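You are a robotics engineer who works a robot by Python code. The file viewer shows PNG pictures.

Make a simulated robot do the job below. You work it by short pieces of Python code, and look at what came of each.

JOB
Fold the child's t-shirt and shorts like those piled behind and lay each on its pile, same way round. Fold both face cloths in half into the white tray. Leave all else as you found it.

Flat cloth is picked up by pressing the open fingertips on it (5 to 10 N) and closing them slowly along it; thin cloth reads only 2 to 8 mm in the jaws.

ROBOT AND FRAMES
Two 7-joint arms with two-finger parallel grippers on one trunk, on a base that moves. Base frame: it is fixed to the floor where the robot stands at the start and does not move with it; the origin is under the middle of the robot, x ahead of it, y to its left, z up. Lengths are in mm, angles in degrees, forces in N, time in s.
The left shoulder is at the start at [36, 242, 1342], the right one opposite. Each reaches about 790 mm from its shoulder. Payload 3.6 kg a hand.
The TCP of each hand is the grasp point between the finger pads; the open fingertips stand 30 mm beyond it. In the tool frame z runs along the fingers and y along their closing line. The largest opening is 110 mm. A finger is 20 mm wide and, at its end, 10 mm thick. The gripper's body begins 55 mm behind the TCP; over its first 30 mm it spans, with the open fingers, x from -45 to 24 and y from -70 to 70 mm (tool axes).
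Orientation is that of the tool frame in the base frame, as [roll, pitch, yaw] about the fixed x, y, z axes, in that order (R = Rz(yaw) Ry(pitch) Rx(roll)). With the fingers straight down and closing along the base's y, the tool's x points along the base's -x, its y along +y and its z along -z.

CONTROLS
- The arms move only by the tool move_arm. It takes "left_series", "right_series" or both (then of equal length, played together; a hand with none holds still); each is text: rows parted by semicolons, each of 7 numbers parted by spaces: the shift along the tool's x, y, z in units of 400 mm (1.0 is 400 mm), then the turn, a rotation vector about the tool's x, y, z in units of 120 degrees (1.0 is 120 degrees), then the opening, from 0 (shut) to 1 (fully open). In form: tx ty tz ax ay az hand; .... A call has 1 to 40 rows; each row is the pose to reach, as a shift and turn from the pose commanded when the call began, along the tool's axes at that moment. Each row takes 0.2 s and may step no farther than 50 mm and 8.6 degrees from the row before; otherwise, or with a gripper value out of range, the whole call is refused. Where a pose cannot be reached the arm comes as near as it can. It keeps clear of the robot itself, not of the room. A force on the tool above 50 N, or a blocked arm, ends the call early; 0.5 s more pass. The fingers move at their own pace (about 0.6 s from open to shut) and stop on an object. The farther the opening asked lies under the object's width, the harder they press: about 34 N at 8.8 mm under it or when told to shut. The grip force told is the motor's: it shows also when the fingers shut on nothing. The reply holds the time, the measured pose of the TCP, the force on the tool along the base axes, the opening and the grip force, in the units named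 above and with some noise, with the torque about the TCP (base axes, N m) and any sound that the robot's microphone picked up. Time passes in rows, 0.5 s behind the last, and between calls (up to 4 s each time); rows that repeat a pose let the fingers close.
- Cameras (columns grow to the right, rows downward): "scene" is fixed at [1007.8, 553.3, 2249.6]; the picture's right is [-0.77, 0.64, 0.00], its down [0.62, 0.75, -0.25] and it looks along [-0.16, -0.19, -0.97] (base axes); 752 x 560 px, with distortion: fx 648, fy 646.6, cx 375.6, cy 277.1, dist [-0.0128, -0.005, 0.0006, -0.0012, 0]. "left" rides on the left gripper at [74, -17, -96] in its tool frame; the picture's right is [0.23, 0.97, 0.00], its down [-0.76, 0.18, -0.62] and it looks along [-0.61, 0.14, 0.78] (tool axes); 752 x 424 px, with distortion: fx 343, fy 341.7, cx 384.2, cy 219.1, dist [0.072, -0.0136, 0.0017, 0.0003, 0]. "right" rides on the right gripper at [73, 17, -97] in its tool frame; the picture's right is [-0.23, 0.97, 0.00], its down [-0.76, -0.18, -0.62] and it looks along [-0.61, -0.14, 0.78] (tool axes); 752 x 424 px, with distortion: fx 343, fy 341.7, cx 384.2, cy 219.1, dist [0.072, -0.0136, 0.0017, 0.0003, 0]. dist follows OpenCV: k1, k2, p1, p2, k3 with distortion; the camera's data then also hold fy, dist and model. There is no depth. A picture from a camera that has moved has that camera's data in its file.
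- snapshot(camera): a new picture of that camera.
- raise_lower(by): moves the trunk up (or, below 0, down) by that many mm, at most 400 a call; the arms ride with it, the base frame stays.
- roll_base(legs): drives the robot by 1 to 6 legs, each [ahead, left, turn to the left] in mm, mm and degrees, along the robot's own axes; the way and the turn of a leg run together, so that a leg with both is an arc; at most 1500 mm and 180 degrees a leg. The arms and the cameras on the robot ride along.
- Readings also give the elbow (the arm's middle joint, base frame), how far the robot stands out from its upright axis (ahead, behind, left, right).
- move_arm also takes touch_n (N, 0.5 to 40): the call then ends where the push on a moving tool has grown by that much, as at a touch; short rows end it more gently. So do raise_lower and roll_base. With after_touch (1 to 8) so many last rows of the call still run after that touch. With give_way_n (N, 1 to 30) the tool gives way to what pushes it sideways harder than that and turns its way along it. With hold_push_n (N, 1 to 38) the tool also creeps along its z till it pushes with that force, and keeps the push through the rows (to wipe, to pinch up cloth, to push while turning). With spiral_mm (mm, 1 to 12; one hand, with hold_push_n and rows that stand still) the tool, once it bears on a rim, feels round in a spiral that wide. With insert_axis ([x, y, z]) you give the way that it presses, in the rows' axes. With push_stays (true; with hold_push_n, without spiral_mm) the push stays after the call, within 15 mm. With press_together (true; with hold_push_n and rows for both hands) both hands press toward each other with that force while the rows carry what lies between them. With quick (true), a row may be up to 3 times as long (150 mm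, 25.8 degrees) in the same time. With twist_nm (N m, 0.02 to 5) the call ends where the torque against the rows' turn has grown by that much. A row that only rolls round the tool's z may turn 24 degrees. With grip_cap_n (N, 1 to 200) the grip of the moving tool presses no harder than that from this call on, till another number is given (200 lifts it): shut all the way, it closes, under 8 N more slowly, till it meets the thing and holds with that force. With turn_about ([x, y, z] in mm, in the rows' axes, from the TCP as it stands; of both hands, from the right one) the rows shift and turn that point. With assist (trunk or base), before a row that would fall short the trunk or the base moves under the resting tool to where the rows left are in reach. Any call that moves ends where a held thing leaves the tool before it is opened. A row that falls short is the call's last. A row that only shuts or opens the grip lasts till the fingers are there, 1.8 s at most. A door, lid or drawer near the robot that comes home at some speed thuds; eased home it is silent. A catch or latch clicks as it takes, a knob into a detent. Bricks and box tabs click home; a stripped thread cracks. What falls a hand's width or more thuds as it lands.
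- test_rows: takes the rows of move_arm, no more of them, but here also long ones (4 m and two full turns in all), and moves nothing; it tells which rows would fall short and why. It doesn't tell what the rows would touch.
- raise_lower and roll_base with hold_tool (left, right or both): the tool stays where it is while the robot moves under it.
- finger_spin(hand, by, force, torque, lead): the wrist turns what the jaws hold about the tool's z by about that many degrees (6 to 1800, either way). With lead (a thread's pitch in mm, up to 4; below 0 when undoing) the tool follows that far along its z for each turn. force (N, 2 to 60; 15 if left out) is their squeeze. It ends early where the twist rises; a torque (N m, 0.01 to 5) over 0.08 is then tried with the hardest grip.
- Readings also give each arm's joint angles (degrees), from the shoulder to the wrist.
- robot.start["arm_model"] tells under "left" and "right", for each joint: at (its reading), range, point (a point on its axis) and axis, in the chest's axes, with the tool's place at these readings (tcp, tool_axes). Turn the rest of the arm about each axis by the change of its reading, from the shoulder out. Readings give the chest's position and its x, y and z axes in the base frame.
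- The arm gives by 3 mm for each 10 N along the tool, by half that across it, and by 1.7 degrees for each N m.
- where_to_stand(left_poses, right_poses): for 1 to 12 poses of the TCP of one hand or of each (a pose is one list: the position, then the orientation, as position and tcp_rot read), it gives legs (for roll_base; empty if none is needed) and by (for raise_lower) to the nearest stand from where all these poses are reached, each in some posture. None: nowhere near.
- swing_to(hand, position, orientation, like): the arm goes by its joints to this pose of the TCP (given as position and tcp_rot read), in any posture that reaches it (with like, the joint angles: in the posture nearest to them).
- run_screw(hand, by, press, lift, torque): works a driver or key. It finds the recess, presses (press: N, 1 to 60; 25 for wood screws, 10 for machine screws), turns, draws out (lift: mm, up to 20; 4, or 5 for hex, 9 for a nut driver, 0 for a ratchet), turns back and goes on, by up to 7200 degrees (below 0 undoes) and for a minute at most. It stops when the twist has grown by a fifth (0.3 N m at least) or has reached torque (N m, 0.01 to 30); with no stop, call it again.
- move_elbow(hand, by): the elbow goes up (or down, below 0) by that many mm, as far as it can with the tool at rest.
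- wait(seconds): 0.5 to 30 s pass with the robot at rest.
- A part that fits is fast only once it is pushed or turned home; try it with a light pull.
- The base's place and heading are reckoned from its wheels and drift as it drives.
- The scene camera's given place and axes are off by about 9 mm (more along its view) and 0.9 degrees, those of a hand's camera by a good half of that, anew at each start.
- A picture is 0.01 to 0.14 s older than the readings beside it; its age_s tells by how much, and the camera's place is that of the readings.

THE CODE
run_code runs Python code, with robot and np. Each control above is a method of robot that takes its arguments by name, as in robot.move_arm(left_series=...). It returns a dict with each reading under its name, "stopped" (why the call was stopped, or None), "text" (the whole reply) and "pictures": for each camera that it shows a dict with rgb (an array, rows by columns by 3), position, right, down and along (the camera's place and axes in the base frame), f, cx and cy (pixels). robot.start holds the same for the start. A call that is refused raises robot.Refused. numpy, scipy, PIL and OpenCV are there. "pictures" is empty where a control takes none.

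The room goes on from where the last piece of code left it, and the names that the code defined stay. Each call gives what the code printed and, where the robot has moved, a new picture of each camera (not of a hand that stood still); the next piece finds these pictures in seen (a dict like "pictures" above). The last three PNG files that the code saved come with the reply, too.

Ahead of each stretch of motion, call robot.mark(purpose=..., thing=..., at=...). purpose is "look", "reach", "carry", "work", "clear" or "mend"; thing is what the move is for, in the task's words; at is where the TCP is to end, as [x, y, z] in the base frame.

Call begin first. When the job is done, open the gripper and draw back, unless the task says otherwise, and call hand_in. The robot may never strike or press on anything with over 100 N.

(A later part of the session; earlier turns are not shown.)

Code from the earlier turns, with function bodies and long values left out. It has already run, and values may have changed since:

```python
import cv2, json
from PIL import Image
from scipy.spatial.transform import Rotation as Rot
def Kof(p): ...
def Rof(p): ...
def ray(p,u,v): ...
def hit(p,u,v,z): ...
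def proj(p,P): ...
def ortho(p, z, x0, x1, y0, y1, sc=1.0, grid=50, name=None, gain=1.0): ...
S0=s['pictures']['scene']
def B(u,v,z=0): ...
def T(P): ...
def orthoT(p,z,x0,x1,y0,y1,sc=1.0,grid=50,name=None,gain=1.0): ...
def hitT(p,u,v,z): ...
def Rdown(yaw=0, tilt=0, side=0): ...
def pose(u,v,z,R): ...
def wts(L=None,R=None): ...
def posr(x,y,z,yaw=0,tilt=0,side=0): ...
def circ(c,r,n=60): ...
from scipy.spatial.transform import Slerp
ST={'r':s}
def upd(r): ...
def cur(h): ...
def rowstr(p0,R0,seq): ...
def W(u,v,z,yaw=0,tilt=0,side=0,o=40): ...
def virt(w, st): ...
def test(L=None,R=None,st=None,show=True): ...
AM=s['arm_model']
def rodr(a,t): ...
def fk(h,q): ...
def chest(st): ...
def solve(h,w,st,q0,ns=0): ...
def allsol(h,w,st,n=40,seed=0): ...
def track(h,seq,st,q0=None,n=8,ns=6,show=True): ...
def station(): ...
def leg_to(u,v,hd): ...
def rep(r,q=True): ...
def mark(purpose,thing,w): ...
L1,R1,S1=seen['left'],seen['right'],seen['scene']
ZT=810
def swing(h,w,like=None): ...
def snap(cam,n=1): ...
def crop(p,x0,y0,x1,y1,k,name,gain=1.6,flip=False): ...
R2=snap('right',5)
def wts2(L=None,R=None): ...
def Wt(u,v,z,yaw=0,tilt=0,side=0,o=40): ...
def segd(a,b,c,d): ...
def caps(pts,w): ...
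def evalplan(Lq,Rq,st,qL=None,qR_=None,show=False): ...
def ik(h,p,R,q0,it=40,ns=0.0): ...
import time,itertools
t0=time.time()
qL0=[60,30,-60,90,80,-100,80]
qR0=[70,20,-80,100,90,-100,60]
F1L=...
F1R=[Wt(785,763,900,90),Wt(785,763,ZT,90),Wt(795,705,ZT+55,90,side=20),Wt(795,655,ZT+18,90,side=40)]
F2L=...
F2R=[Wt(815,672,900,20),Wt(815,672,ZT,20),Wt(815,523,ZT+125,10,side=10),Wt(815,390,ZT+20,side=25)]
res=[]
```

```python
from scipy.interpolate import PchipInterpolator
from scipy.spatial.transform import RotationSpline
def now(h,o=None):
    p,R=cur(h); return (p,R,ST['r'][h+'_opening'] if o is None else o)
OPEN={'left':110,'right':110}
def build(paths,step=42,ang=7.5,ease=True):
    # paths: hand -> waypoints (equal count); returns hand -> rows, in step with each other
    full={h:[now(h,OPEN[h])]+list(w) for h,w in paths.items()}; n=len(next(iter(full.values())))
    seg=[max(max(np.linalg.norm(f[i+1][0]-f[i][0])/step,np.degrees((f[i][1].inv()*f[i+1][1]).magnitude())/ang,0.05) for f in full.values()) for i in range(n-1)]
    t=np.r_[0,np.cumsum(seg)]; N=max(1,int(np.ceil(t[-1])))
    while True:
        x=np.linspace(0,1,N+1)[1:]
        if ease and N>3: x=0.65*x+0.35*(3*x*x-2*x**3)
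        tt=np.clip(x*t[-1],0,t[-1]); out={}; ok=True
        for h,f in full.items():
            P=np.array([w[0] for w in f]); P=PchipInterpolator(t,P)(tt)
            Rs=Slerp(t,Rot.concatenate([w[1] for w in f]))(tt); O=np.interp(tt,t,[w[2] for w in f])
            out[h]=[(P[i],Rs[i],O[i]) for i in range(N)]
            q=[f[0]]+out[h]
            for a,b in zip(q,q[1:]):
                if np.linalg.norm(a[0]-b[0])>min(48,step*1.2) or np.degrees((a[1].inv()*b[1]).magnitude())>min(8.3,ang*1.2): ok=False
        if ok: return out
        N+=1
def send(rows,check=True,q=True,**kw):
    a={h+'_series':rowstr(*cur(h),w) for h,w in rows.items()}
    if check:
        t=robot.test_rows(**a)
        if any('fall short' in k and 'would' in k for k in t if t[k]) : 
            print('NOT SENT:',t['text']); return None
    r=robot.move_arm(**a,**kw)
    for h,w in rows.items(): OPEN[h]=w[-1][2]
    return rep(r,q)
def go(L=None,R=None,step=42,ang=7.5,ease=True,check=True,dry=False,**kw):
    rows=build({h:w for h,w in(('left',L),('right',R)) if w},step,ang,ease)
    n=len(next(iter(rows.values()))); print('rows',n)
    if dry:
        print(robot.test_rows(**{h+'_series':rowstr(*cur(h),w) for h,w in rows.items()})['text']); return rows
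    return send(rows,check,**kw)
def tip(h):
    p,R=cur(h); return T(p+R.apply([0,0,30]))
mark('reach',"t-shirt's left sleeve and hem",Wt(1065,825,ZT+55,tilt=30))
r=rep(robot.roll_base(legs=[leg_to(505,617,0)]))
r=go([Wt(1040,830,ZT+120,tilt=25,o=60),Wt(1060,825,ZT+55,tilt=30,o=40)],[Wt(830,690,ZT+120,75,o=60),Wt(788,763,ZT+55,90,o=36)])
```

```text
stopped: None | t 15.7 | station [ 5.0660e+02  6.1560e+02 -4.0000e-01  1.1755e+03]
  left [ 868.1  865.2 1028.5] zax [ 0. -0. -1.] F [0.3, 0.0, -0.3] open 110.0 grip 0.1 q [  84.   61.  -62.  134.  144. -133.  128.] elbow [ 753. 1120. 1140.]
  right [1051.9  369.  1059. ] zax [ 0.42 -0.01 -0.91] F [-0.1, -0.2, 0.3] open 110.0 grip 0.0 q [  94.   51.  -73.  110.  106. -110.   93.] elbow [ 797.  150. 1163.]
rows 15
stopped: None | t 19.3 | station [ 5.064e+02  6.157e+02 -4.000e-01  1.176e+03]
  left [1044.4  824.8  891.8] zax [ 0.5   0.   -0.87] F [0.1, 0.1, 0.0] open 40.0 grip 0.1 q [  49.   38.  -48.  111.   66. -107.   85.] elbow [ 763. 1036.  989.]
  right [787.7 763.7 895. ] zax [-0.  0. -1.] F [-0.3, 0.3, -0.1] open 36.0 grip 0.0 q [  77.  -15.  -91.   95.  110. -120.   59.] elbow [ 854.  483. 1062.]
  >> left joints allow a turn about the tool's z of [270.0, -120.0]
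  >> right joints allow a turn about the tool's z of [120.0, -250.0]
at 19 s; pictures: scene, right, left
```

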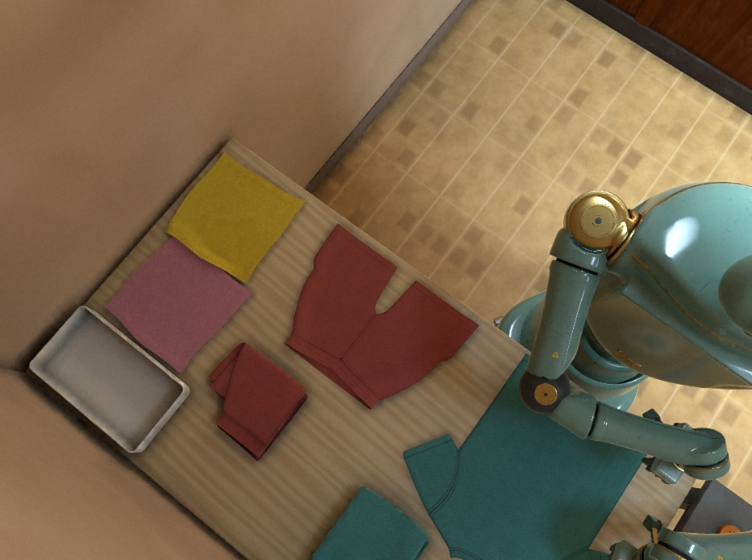

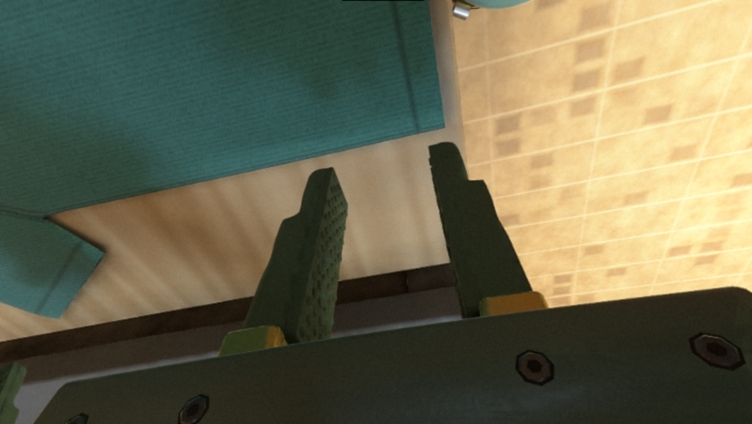

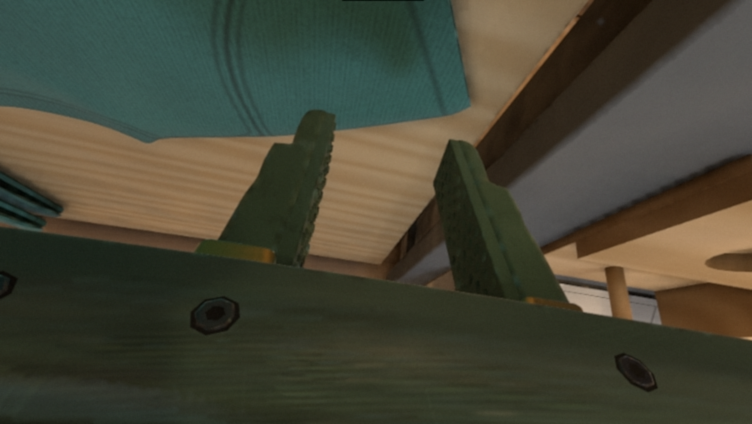

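```python
L3,R3,S3=snap('left',2),snap('right',2),snap('scene',2)
crop(L3,0,0,752,424,2,'a.png',1.6,True)
def tri(obs):
    A=np.zeros((3,3)); b=np.zeros(3)
    for p,u,v in obs:
        d=ray(p,u,v); M=np.eye(3)-np.outer(d,d); A+=M; b+=M@np.array(p['position'])
    X=np.linalg.solve(A,b); return np.round(T(X),1),[round(float(np.linalg.norm(np.cross(ray(p,u,v),X-p['position']))),1) for p,u,v in obs]
print('cam',T(L3['position']),T(R3['position']))
print('orange top',tri([(S0,730,537),(L1,484,122)]))
print('sleeve low corner',tri([(R3,104,253),(L1,257,195)]),'top corner',tri([(R3,60,318),(L3,470,107)]),'armpit',tri([(R3,48,216),(L1,222,194)]))
print('neck',tri([(R2,654,27),(L3,150,142)]))
for u,v in [(443,128),(428,0),(300,155),(48,216),(104,253),(60,318)]: print('R',np.round(hitT(R3,u,v,ZT+2)))
for u,v in [(470,107),(452,0),(265,136),(150,142)]: print('L',np.round(hitT(L3,u,v,ZT+2)))
def tips(p,h,o):
    P,R=cur(h); return proj(p,[P+R.apply([x,y*o/2,30]) for y in(-1,1) for x in(-10,10)]).round()
print(tips(R3,'right',36),tips(L3,'left',40))
crop(S3,600,400,752,560,6,'b.png',1.4)
```

```text
cam [931.38357197 807.60506552 938.        ] [770.52110866 690.41706317 992.5       ]
orange top (array([825. , 994.3, 826.2]), [3.2, 3.2])
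sleeve low corner (array([990.8, 810.5, 817.5]), [2.1, 2.1]) top corner (array([1056.4,  858. ,  825.5]), [3.8, 3.8]) armpit (array([1002.7,  776.2,  816.6]), [1.0, 1.0])
neck (array([1194.7,  663. ,  805.4]), [2.2, 2.2])
R [757. 774. 812.]
R [757. 714. 812.]
R [840. 772. 812.]
R [1010.  778.  812.]
R [1001.  814.  812.]
R [1084.  870.  812.]
L [1068.  867.  812.]
L [1017.  836.  812.]
L [1137.  755.  812.]
L [1177.  671.  812.]
[[351. 198.]
 [337. 160.]
 [430. 183.]
 [422. 142.]] [[333. 184.]
 [340. 144.]
 [421. 202.]
 [435. 164.]]
at 19 s; pictures: a.png, b.png
```

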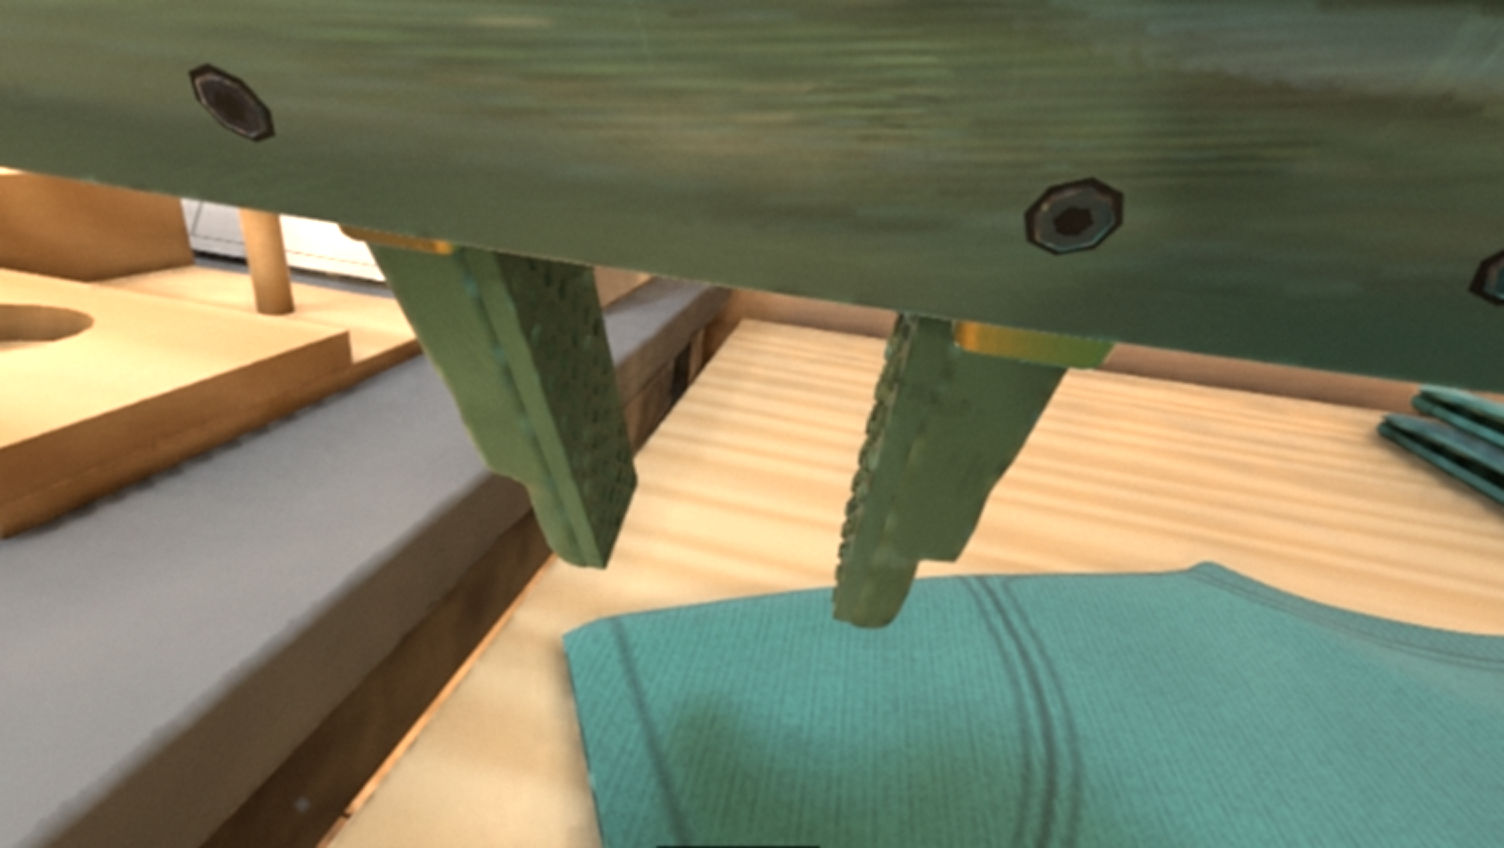

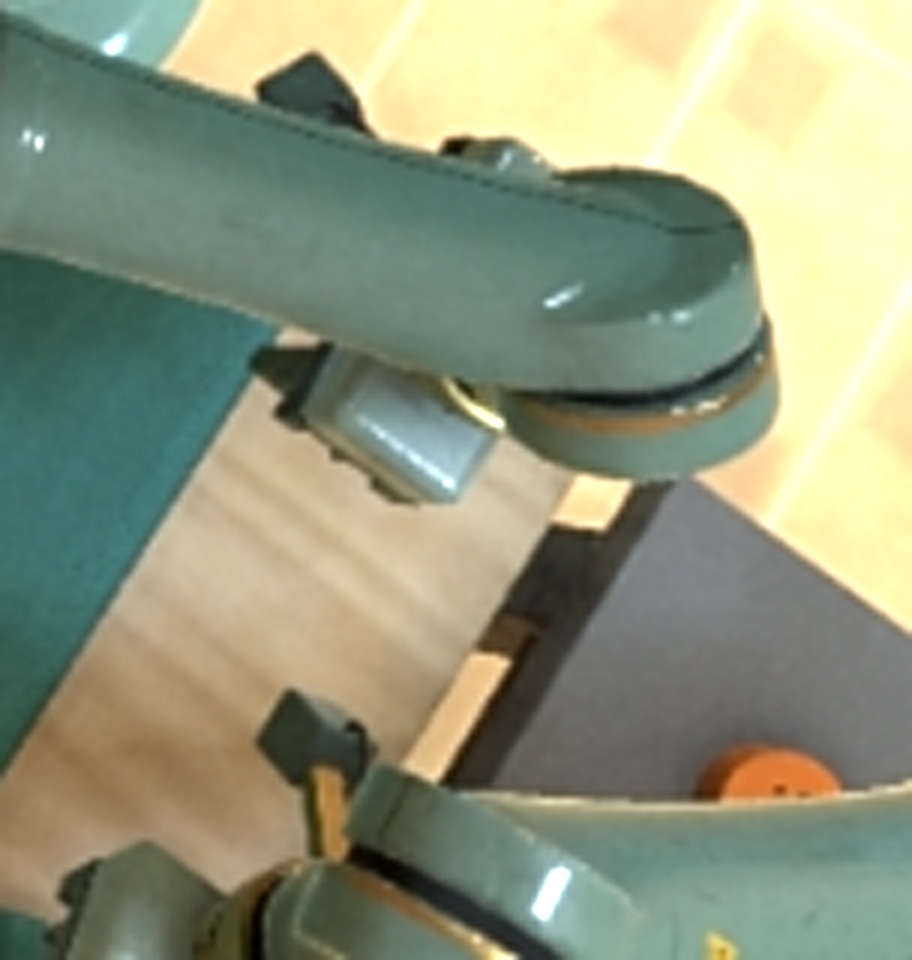

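```python
def tile(items,name,k=6,w=80,h=80,cols=4,gain=1.8):
    ts=[]
    for p,u,v in items:
        im=cv2.copyMakeBorder(p['rgb'],h,h,w,w,cv2.BORDER_CONSTANT)[v+h-h//2:v+h+h//2,u+w-w//2:u+w+w//2]
        im=np.clip(cv2.resize(im,None,fx=k,fy=k,interpolation=cv2.INTER_CUBIC)*float(gain),0,255).astype(np.uint8)
        for x in range((u-w//2)//10*10+10,u+w//2,10):
            c=int((x-(u-w//2)+0.5)*k); cv2.line(im,(c,0),(c,8),(255,255,255),1); cv2.putText(im,str(x),(c-12,20),0,0.35,(255,255,255),1)
        for y in range((v-h//2)//10*10+10,v+h//2,10):
            c=int((y-(v-h//2)+0.5)*k); cv2.line(im,(0,c),(8,c),(255,255,255),1); cv2.putText(im,str(y),(10,c+4),0,0.35,(255,255,255),1)
        ts.append(im)
    while len(ts)%cols: ts.append(np.zeros_like(ts[0]))
    Image.fromarray(np.vstack([np.hstack(ts[i:i+cols]) for i in range(0,len(ts),cols)])).save(name)
tile([(R2,245,205),(R2,545,145),(R3,330,190),(R3,440,170),(L1,220,115),(L1,535,180),(L3,325,140),(L3,450,165)],'a.png',k=5,w=76,h=96)
```

```text
at 19 s; pictures: a.png
```

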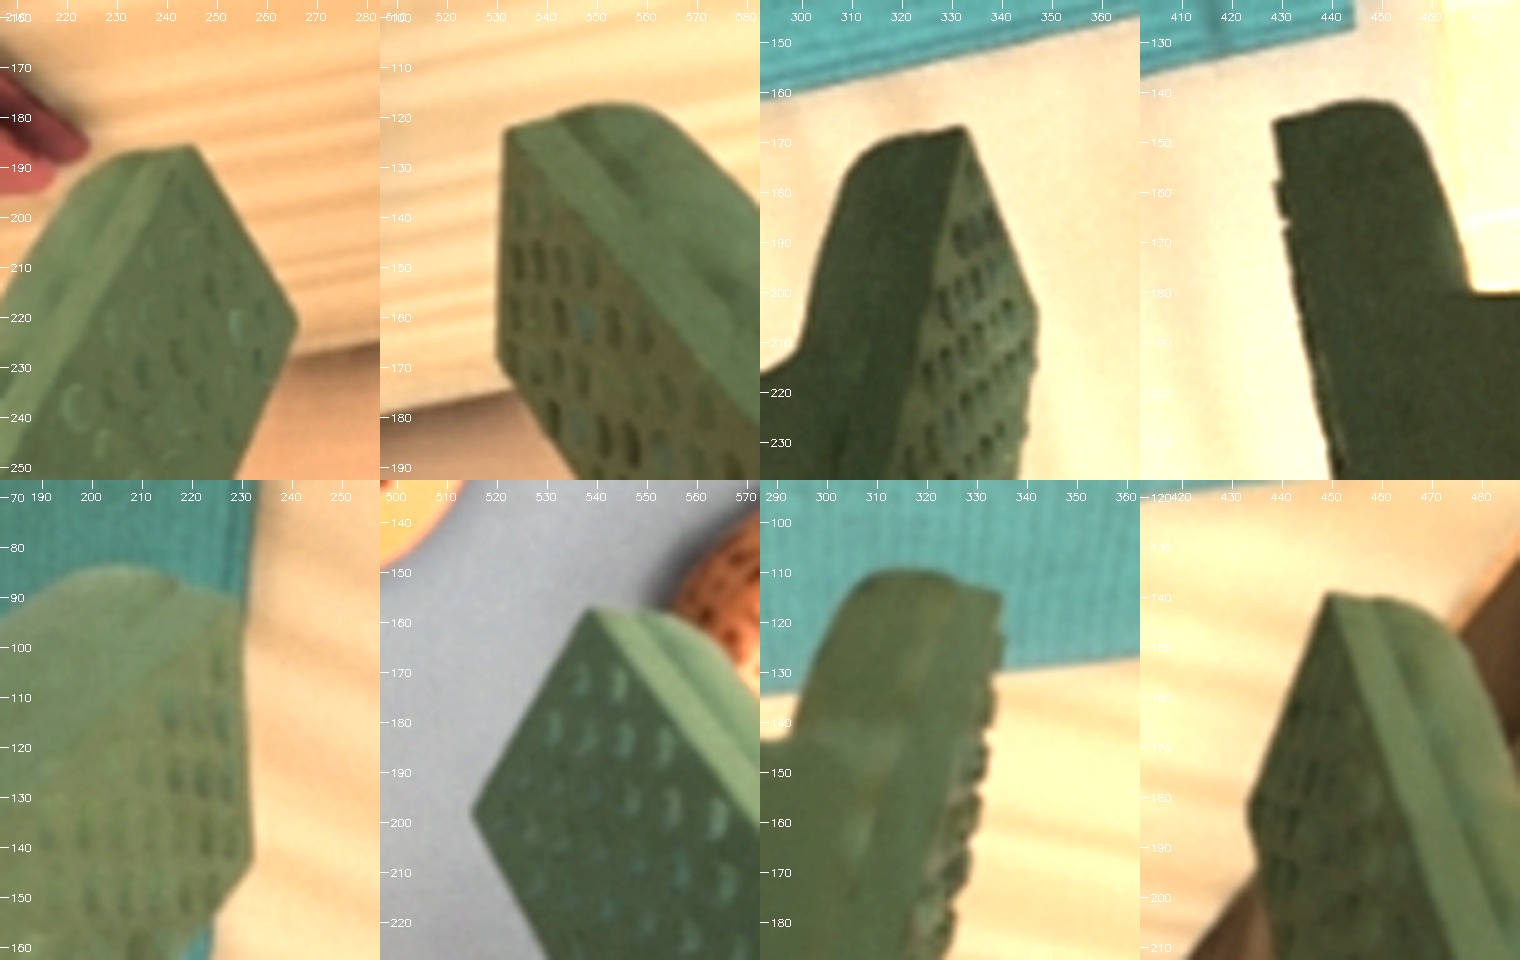

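```python
from scipy.optimize import least_squares
# nominal mounts in the tool frame
MNT={}
for h,p in(('left',L3),('right',R3)):
    P,R=cur(h); MNT[h]=dict(p,position=R.inv().apply(p['position']-P),**{k:R.inv().apply(p[k]) for k in('right','down','along')})
obs={'right':[(110,1,-1,245,185.5),(110,-1,-1,266.5,221),(110,1,1,531,122.5),(110,-1,1,529.7,168.5),(36,1,-1,332.5,166.5),(36,-1,-1,347.5,203.5),(36,1,1,428,145.7)],
     'left':[(110,1,-1,230,91),(110,-1,-1,232.5,143),(110,1,1,538.3,157),(110,-1,1,514.7,198.5),(40,1,-1,335,114),(40,1,1,449,139),(40,-1,1,433,182)]}
scr={'right':[(0,193,410),(1,534,367),(2,716,350)],'left':[(0,215,315),(1,636,372)]}
def adj(m,x):
    Rr=Rot.from_rotvec(x[3:6],degrees=True)
    return dict(m,position=m['position']+x[:3],**{k:Rr.apply(m[k]) for k in('right','down','along')})
def resid(x):
    out=[]; dl,wx,zz=x[12:15]; sx,sy,sz=x[15:18]
    for i,h in enumerate(('left','right')):
        m=adj(MNT[h],x[6*i:6*i+6])
        for o,a,b,u,v in obs[h]: out+=list((proj(m,[a*wx,b*(o/2+dl),zz])[0]-[u,v])/0.7)
        for j,u,v in scr[h]:
            if j<2: out+=list((proj(m,[sx,sy*(2*j-1),sz])[0]-[u,v])/1.5)
        out+=list(x[6*i:6*i+3]/4)+list(x[6*i+3:6*i+6]/0.4)
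    return out+[(wx-10)/0.5,(zz-30)/0.5,dl/2]
x0=np.r_[np.zeros(12),0,10,30,24,30,-65]
f=least_squares(resid,x0); print(f.x.round(2),np.round(f.fun,1))
CAL={'left':f.x[:6],'right':f.x[6:12]}
def fix(p,h):
    # correct a hand picture by the fitted mounting error
    m=MNT[h]; Rw=Rof(p).T@Rof(m); a=adj(m,CAL[h])
    return dict(p,position=np.array(p['position'])+Rw@CAL[h][:3],**{k:Rw@a[k] for k in('right','down','along')})
L1c,L3c=fix(L1,'left'),fix(L3,'left'); R1c,R2c,R3c=[fix(p,'right') for p in(R1,R2,R3)]
print('sleeve low corner',tri([(R3c,104,253),(L1c,257,195)]),'top corner',tri([(R3c,60,318),(L3c,470,107)]),'armpit',tri([(R3c,48,216),(L1c,222,194)]),'neck',tri([(R2c,654,27),(L3c,150,142)]))
for u,v in [(443,128),(428,0),(300,155),(48,216),(104,253),(60,318)]: print('R',np.round(hitT(R3c,u,v,ZT+2)))
for u,v in [(470,107),(452,0),(265,136),(150,142)]: print('L',np.round(hitT(L3c,u,v,ZT+2)))
```

```text
[-1.633e+01  2.420e+00  8.610e+00  4.000e-02  3.000e-01  5.000e-01
 -1.420e+00 -1.170e+00  8.360e+00 -3.600e-01 -4.700e-01  3.600e-01
  1.060e+00  9.640e+00  2.973e+01  2.400e+01  2.507e+01 -6.517e+01] [-0.5 -0.7  0.6 -0.2 -0.4  0.2 -0.3 -0.7  0.2  0.5  0.4 -0.1  0.1  0.6
  0.2  0.  -0.2  0.3 -4.1  0.6  2.2  0.1  0.8  1.3  0.5 -0.8  0.1 -0.6
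  0.2  0.4 -0.4 -0.4  0.   0.  -0.5  1.7  0.5  0.  -0.4  0.2  0.  -0.4
 -0.4 -0.3  2.1 -0.9 -1.2  0.9 -0.7 -0.5  0.5]
sleeve low corner (array([1001.2,  814.2,  805.9]), [2.0, 2.0]) top corner (array([1102.5,  878. ,  794.7]), [2.3, 2.3]) armpit (array([1014.6,  779.4,  803.3]), [2.8, 2.8]) neck (array([1205.5,  665.3,  804.1]), [0.8, 0.8])
R [758. 774. 812.]
R [757. 716. 812.]
R [838. 771. 812.]
R [999. 775. 812.]
R [991. 810. 812.]
R [1070.  862.  812.]
L [1086.  869.  812.]
L [1036.  839.  812.]
L [1153.  756.  812.]
L [1192.  673.  812.]
at 19 s; pictures: none, as the robot has not moved
```

```python
def press(hands,n=6,F=7,**kw):
    rows={h:[now(h,OPEN[h])]*n for h in hands}
    return send(rows,check=False,q=False,hold_push_n=F,**kw)
mark('reach',"t-shirt's left sleeve and hem",Wt(1070,822,ZT,tilt=30))
r=go([Wt(1064,822,828,tilt=30,o=40)],[Wt(787,763,824,90,o=36)],step=15,q=False)
r=press(['left','right'],7)
print(tip('left'),tip('right')); print(r['text'][:300])
```

```text
rows 3
stopped: None | t 20.5 | station [ 5.0640e+02  6.1570e+02 -4.0000e-01  1.1756e+03]
  left [1049.   822.2  853.2] zax [ 0.5   0.   -0.87] F [0.1, 0.1, 0.2] open 40.0 grip 0.0 
  right [786.6 762.7 854.7] zax [-0. -0. -1.] F [-0.2, -0.2, 0.4] open 36.0 grip 0.0 
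  >> left joints allow a turn about the tool's z of [270.0, -120.0]
  >> right joints allow a turn about the tool's z of [120.0, -230.0]
stopped: None | t 22.4 | station [ 5.0640e+02  6.1570e+02 -4.0000e-01  1.1756e+03]
  left [1056.3  822.   839.5] zax [ 0.5   0.   -0.87] F [-0.1, 0.3, 0.0] open 40.0 grip 0.0 
  right [787.  762.7 839.5] zax [-0. -0. -1.] F [-0.1, -0.3, 0.4] open 36.0 grip 0.1 
  >> left joints allow a turn about the tool's z of [270.0, -120.0]
  >> right joints allow a turn about the tool's z of [120.0, -230.0]
[1071.34919227  822.09634607  813.54549691] [786.96291215 762.63111394 809.50004569]
clock: 22.4
left_position: [827.9, 1051.7, 839.5]
left_tcp_rot: [179.9, 30.1, -166.0]
left_force: [-0.1, 0.3, 0.0]
left_mean force: [0.19, 0.08, -0.1]
left_moment: [-0.04, -0.01, -0.02]
left_opening: 40.0
left_finger_force: 0.0
left_joint angles: [46.1, 35.9, -50.3, 103.8, 57.2, -96.4, 78.5]
left_el
at 22 s; pictures: scene, right, left
```

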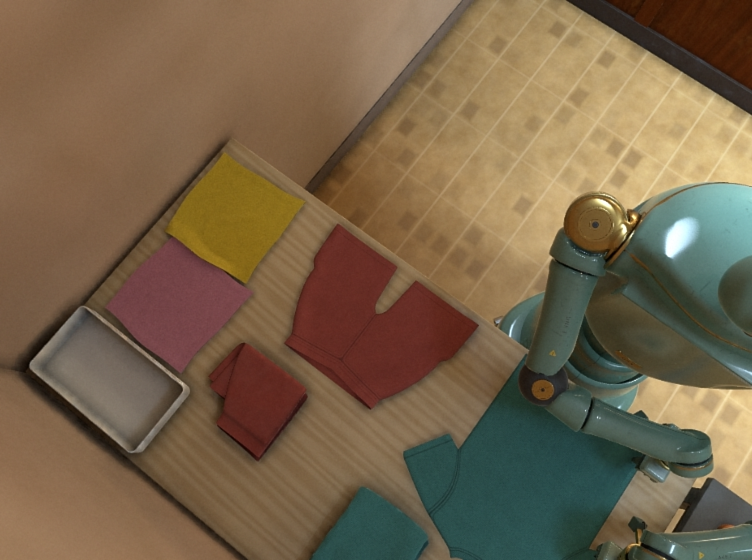

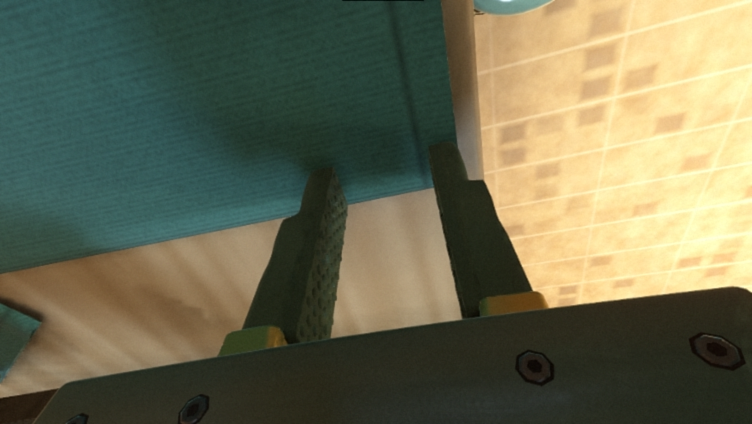

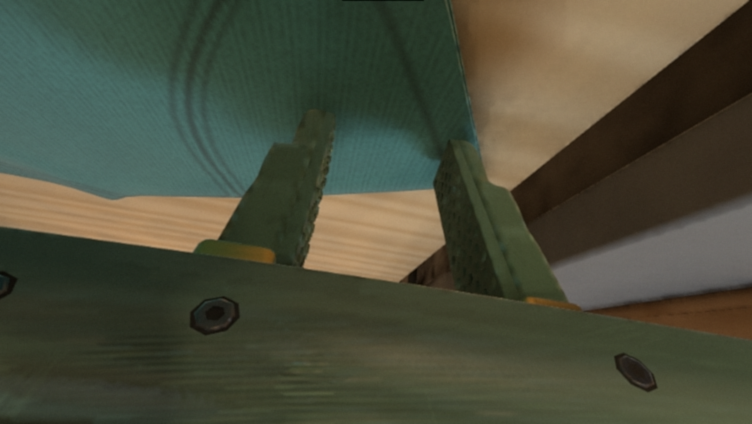

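```python
r=press(['left','right'],9)
print(tip('left'),tip('right'),r.get('left_mean force'),r.get('right_mean force'))
```

```text
stopped: None | t 24.4 | station [ 5.0640e+02  6.1570e+02 -4.0000e-01  1.1756e+03]
  left [1061.2  821.7  834.2] zax [ 0.5  -0.   -0.87] F [0.2, -0.4, 5.1] open 40.0 grip 0.0 
  right [786.9 762.6 831.9] zax [-0. -0. -1.] F [-0.2, -1.1, 7.3] open 36.0 grip 0.1 
  >> left joints allow a turn about the tool's z of [270.0, -120.0]
  >> right joints allow a turn about the tool's z of [120.0, -220.0]
[1076.22501884  821.60745753  808.24581316] [786.83407905 762.53440839 801.90022846] [-0.84, -0.02, 3.74] [0.22, -0.56, 4.26]
at 24 s; pictures: scene, right, left
```

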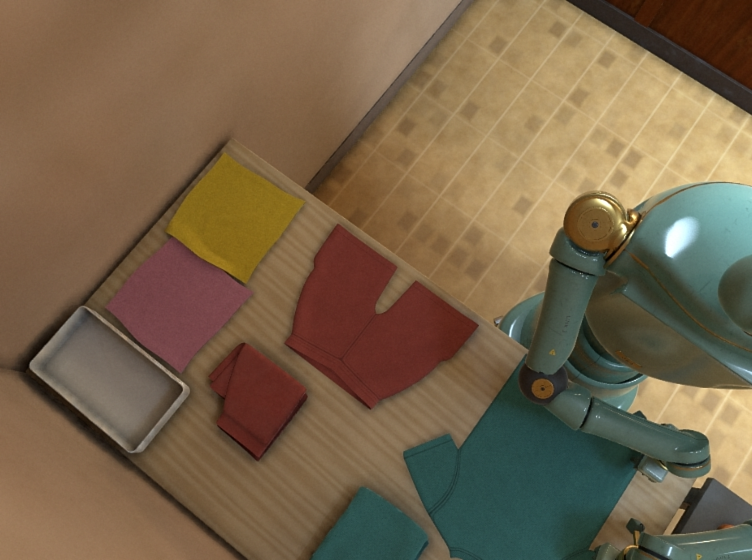

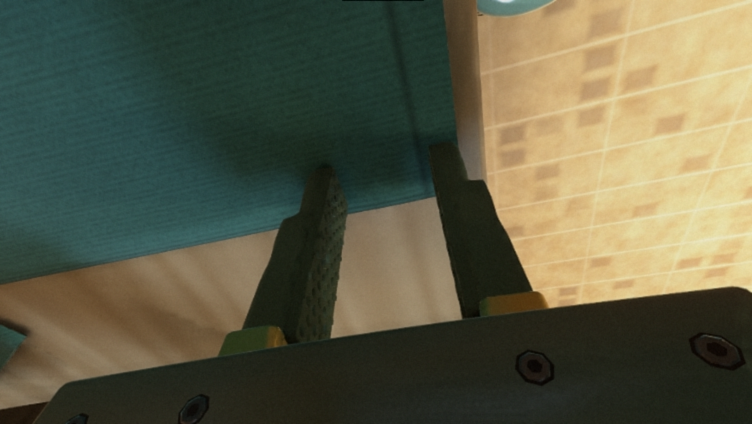

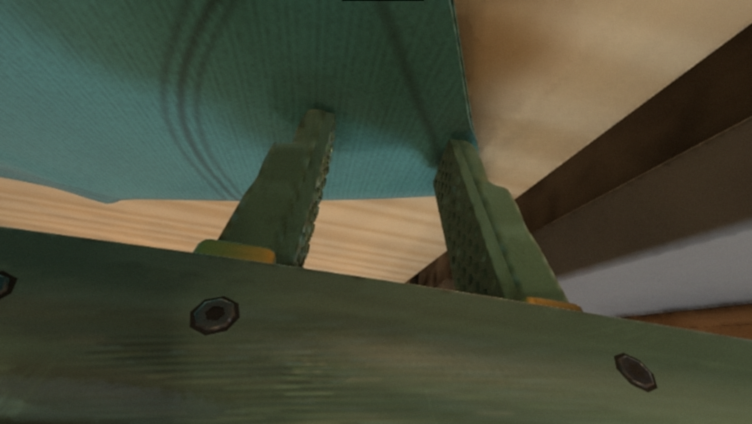

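```python
ZT=800
def pinch(shifts,F=7,n=None,extra=3):
    # shifts: hand -> total shift (table axes) of the TCP while the fingers close
    n=n or int(min(OPEN[h] for h in shifts)//3.5); rows={}
    for h,d in shifts.items():
        p,R=cur(h); d=B(*d)
        rows[h]=[(p+d*min(1,i/n),R,OPEN[h]*max(0,1-i/n)) for i in range(1,n+1+extra)]
    return send(rows,check=False,q=False,hold_push_n=F)
mark('reach',"t-shirt's left sleeve and hem",Wt(1076,806,808,tilt=30))
r=pinch({'left':(0,-16,0),'right':(14,0,0)})
print(tip('left'),tip('right'))
```

```text
stopped: None | t 27.4 | station [ 5.0640e+02  6.1570e+02 -4.0000e-01  1.1756e+03]
  left [1061.9  806.6  834.1] zax [ 0.5  -0.   -0.87] F [-1.8, 1.2, 9.5] open 3.5 grip 8.8 
  right [799.2 763.8 831.5] zax [-0. -0. -1.] F [-1.8, -1.8, 8.4] open 4.2 grip 22.7 
  >> left joints allow a turn about the tool's z of [270.0, -120.0]
  >> right joints allow a turn about the tool's z of [120.0, -220.0]
[1076.91593031  806.57770672  808.14561551] [799.1319585  763.72724327 801.50009139]
at 27 s; pictures: scene, right, left
```

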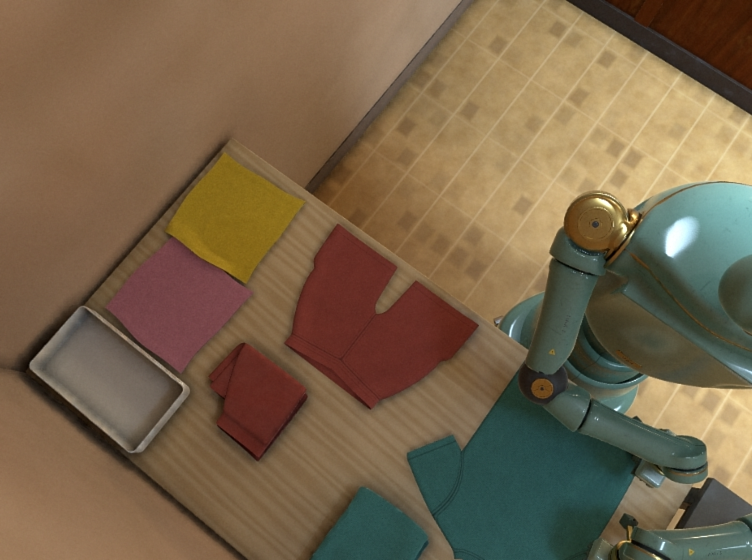

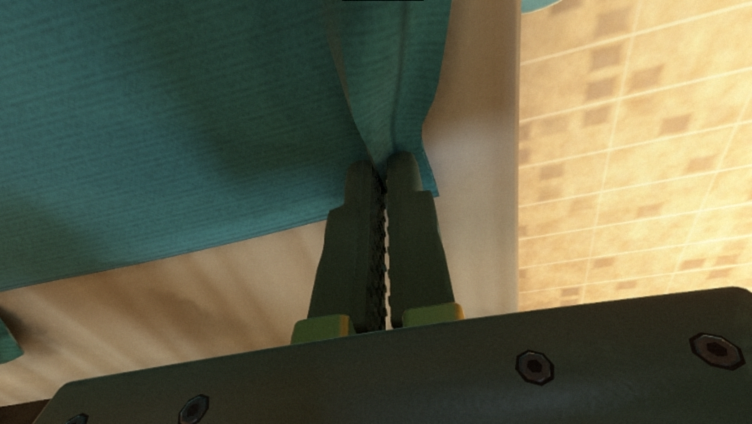

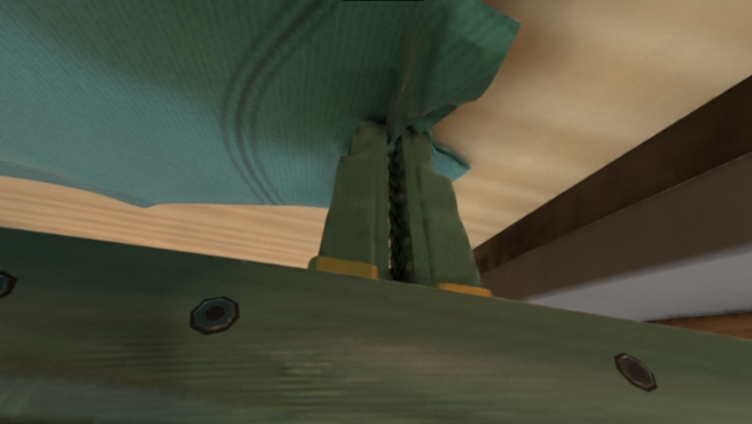

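```python
S4=snap('scene',2); L4=fix(snap('left'),'left'); R4=fix(snap('right'),'right')
a=orthoT(S0,ZT,720,1250,300,900,1.3,gain=1.4); b=orthoT(S4,ZT,720,1250,300,900,1.3,gain=1.4)
Image.fromarray(np.hstack([a,b])).save('a.png')
a=orthoT(L4,ZT+2,900,1300,500,900,1.9,gain=1.6); b=orthoT(R4,ZT+2,720,1120,550,950,1.9,gain=1.6)
Image.fromarray(np.hstack([a,b])).save('b.png')
```

```text
at 27 s; pictures: a.png, b.png
```

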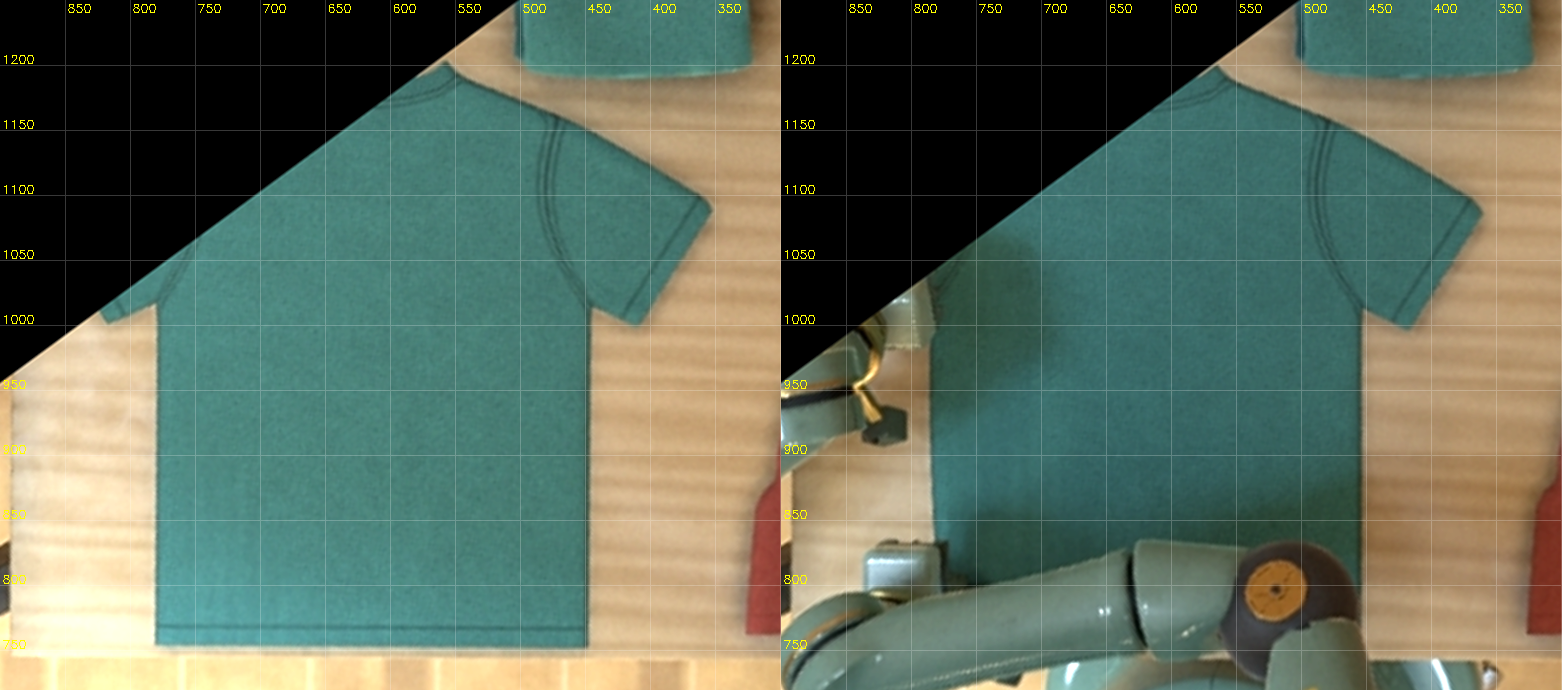

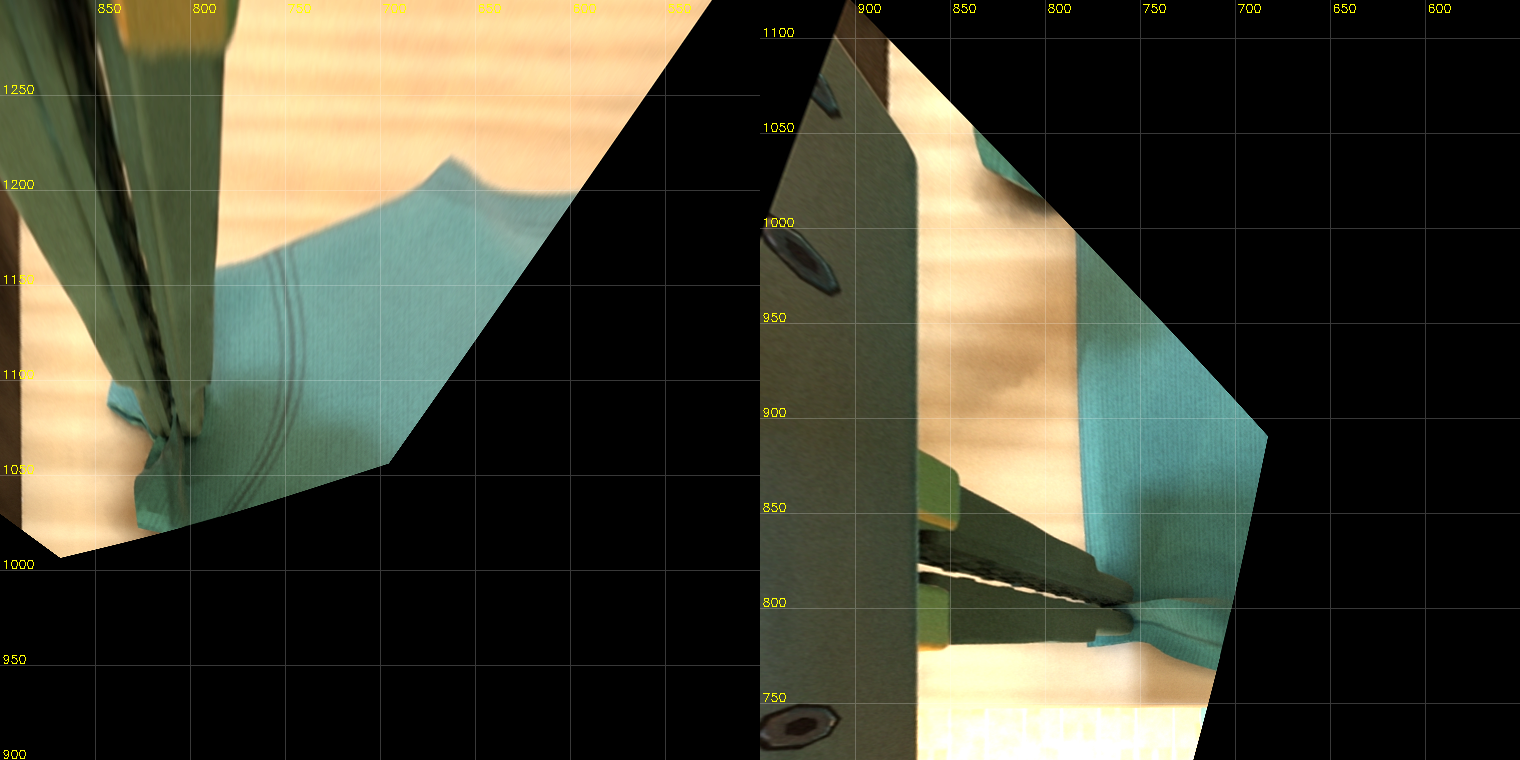

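```python
mark('work',"fold the t-shirt's left side in",Wt(1077,700,ZT+95,tilt=30,side=10))
r=go([Wt(1077,795,ZT+40,tilt=30,o=0),Wt(1077,755,ZT+80,tilt=30,side=4,o=0),Wt(1077,700,ZT+95,tilt=30,side=10,o=0)],
     [Wt(797,758,ZT+24,90,side=3,o=0),Wt(797,736,ZT+50,90,side=10,o=0),Wt(797,704,ZT+62,90,side=20,o=0)],step=18,ang=4)
```

```text
rows 9
stopped: None | t 29.7 | station [ 5.0640e+02  6.1570e+02 -4.0000e-01  1.1757e+03]
  left [1062.3  695.4  916.8] zax [ 0.5   0.15 -0.85] F [-0.1, 0.0, 0.1] open 3.4 grip 8.8 q [  59.   13.  -56.   97.   67. -132.  100.] elbow [829. 904. 986.]
  right [798.7 692.5 887.7] zax [ 0.    0.34 -0.94] F [-0.1, 0.4, 0.2] open 4.0 grip 22.9 q [  64.   10.  -83.  121.   88. -106.   47.] elbow [839. 350. 997.]
  >> left joints allow a turn about the tool's z of [280.0, -100.0]
  >> right joints allow a turn about the tool's z of [50.0, -220.0]
at 30 s; pictures: scene, right, left
```

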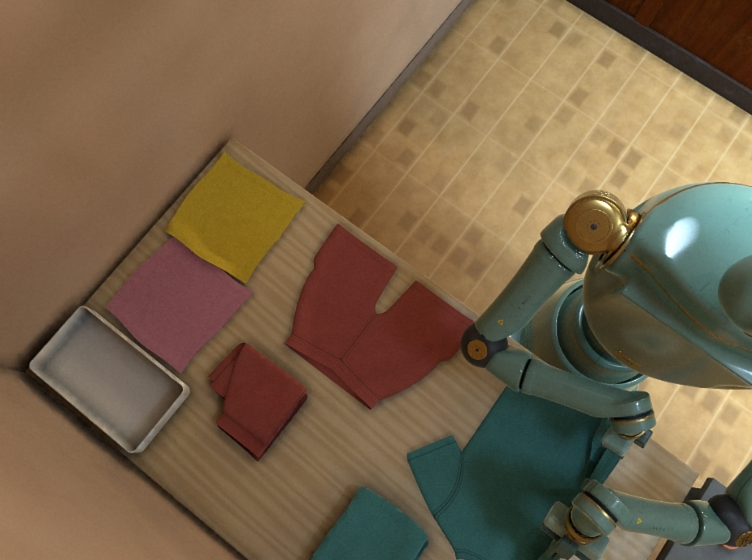

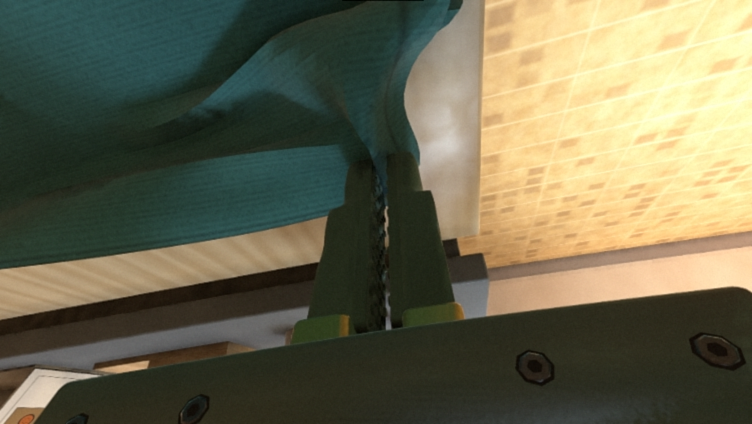

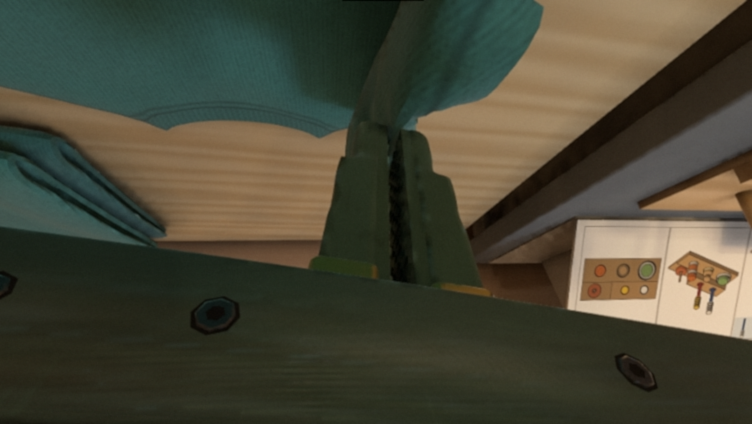

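```python
S5=snap('scene',2)
crop(S5,520,370,700,560,6,'a.png',1.7)
crop(seen['right'],0,0,600,300,2.4,'b.png',2.2,True)
```

```text
at 30 s; pictures: a.png, b.png
```

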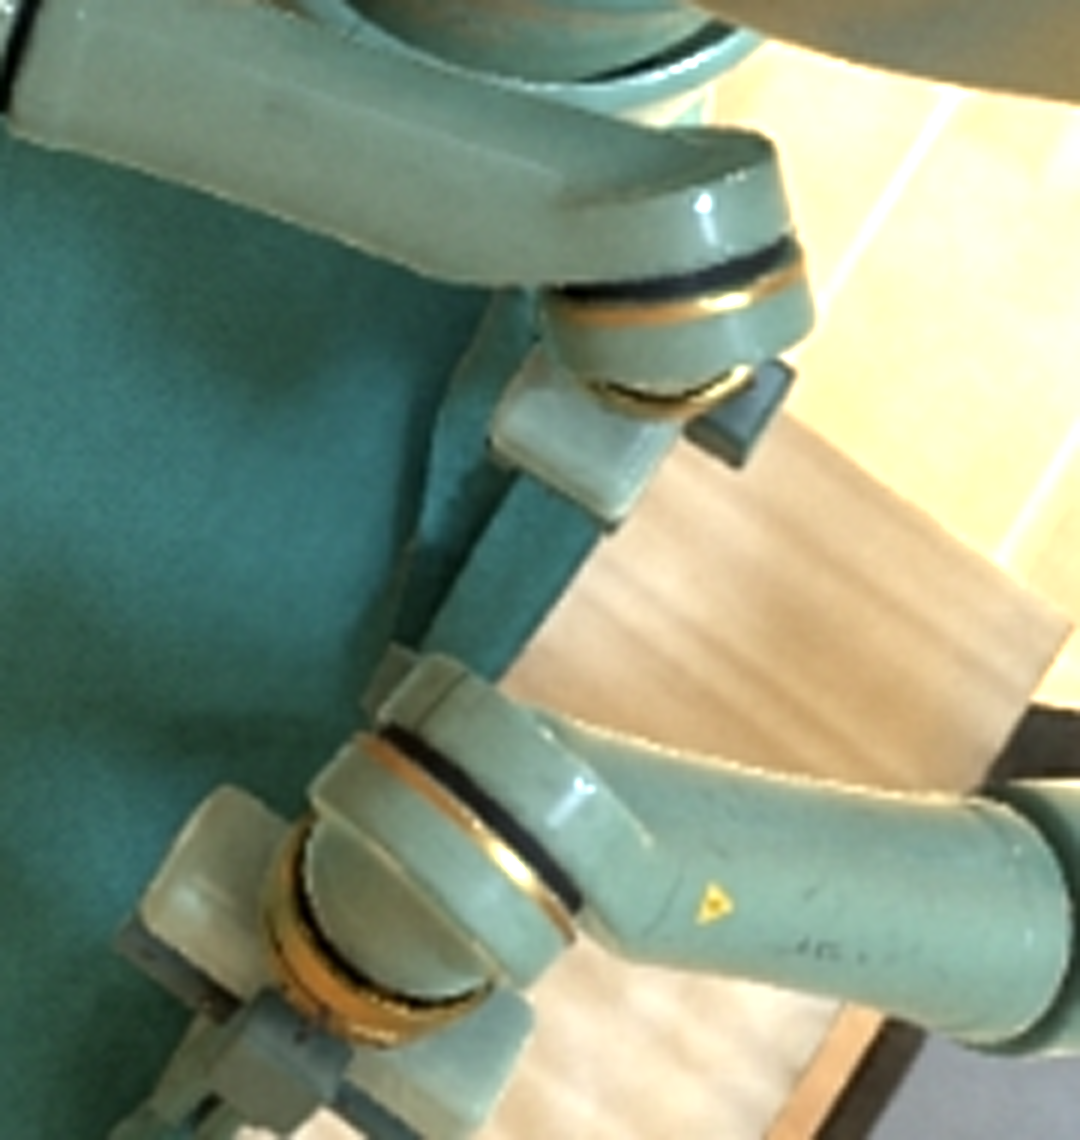

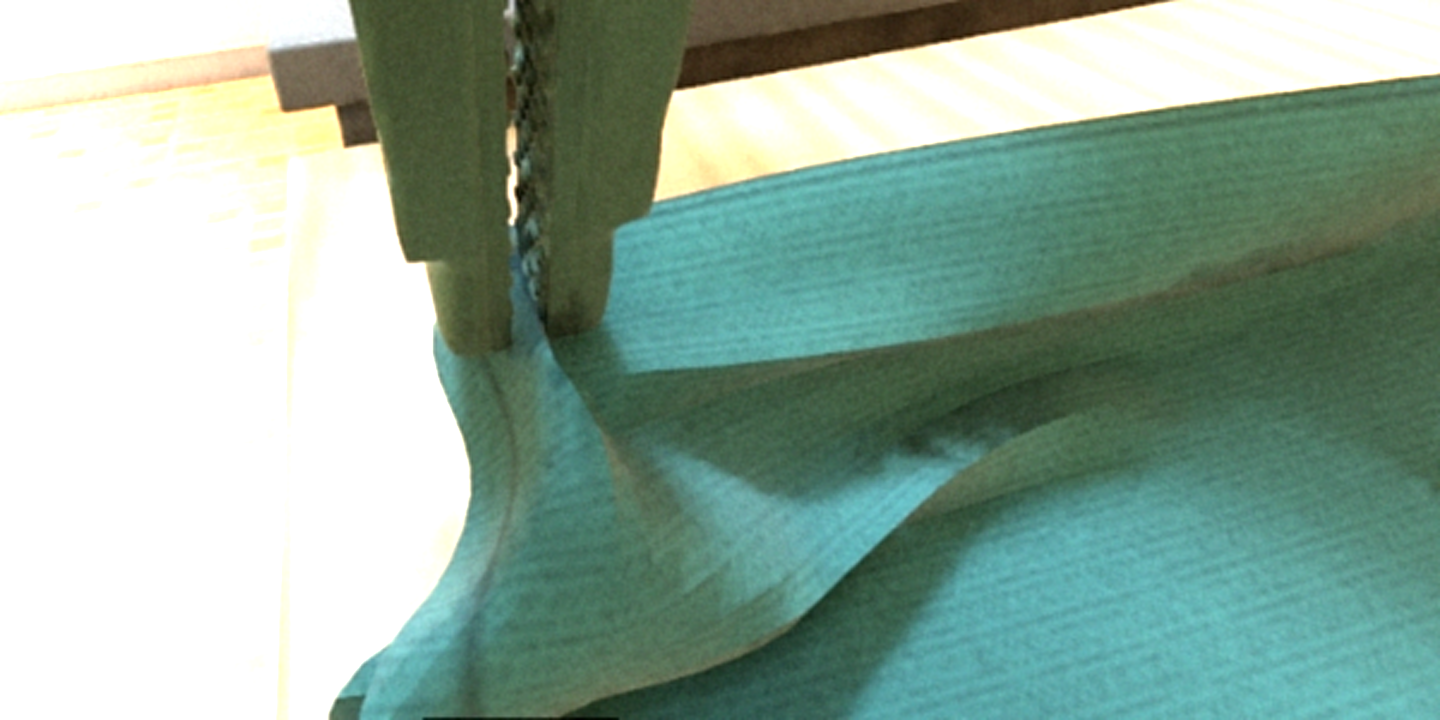

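```python
r=go([Wt(1077,672,ZT+108,tilt=30,side=15,o=0),Wt(1077,635,ZT+80,tilt=30,side=22,o=0)],
     [Wt(795,678,ZT+84,90,side=42,o=0),Wt(795,650,ZT+68,90,side=62,o=0)],step=18,ang=5)
crop(seen['right'] if r is None else r['pictures']['right'],0,0,600,300,2.4,'b.png',2.0,True)
crop(r['pictures']['scene'],500,370,680,560,5,'a.png',1.7)
```

```text
rows 9
stopped: None | t 32.4 | station [ 5.0640e+02  6.1570e+02 -4.0000e-01  1.1757e+03]
  left [1062.3  624.6  904. ] zax [ 0.5   0.33 -0.8 ] F [-0.2, 0.1, -0.1] open 3.2 grip 8.7 q [  63.   -3.  -64.   79.   63. -139.  104.] elbow [ 840.  817. 1001.]
  right [795.1 623.3 882. ] zax [-0.    0.88 -0.47] F [0.1, 0.3, -0.5] open 4.0 grip 22.3 q [ 32.  42. -64. 130.  76. -47. -15.] elbow [691. 187. 949.]
  >> left joints allow a turn about the tool's z of [280.0, -100.0]
  >> right joints allow a turn about the tool's z of [190.0, -310.0]
Traceback (most recent call last):
  File "code29", line 4, in <module>
    crop(seen['right'] if r is None else r['pictures']['right'],0,0,600,300,2.4,'b.png',2.0,True)
                                         ~~~~~~~~~~~~~^^^^^^^^^
KeyError: 'right'
at 33 s; pictures: scene, right, left
```

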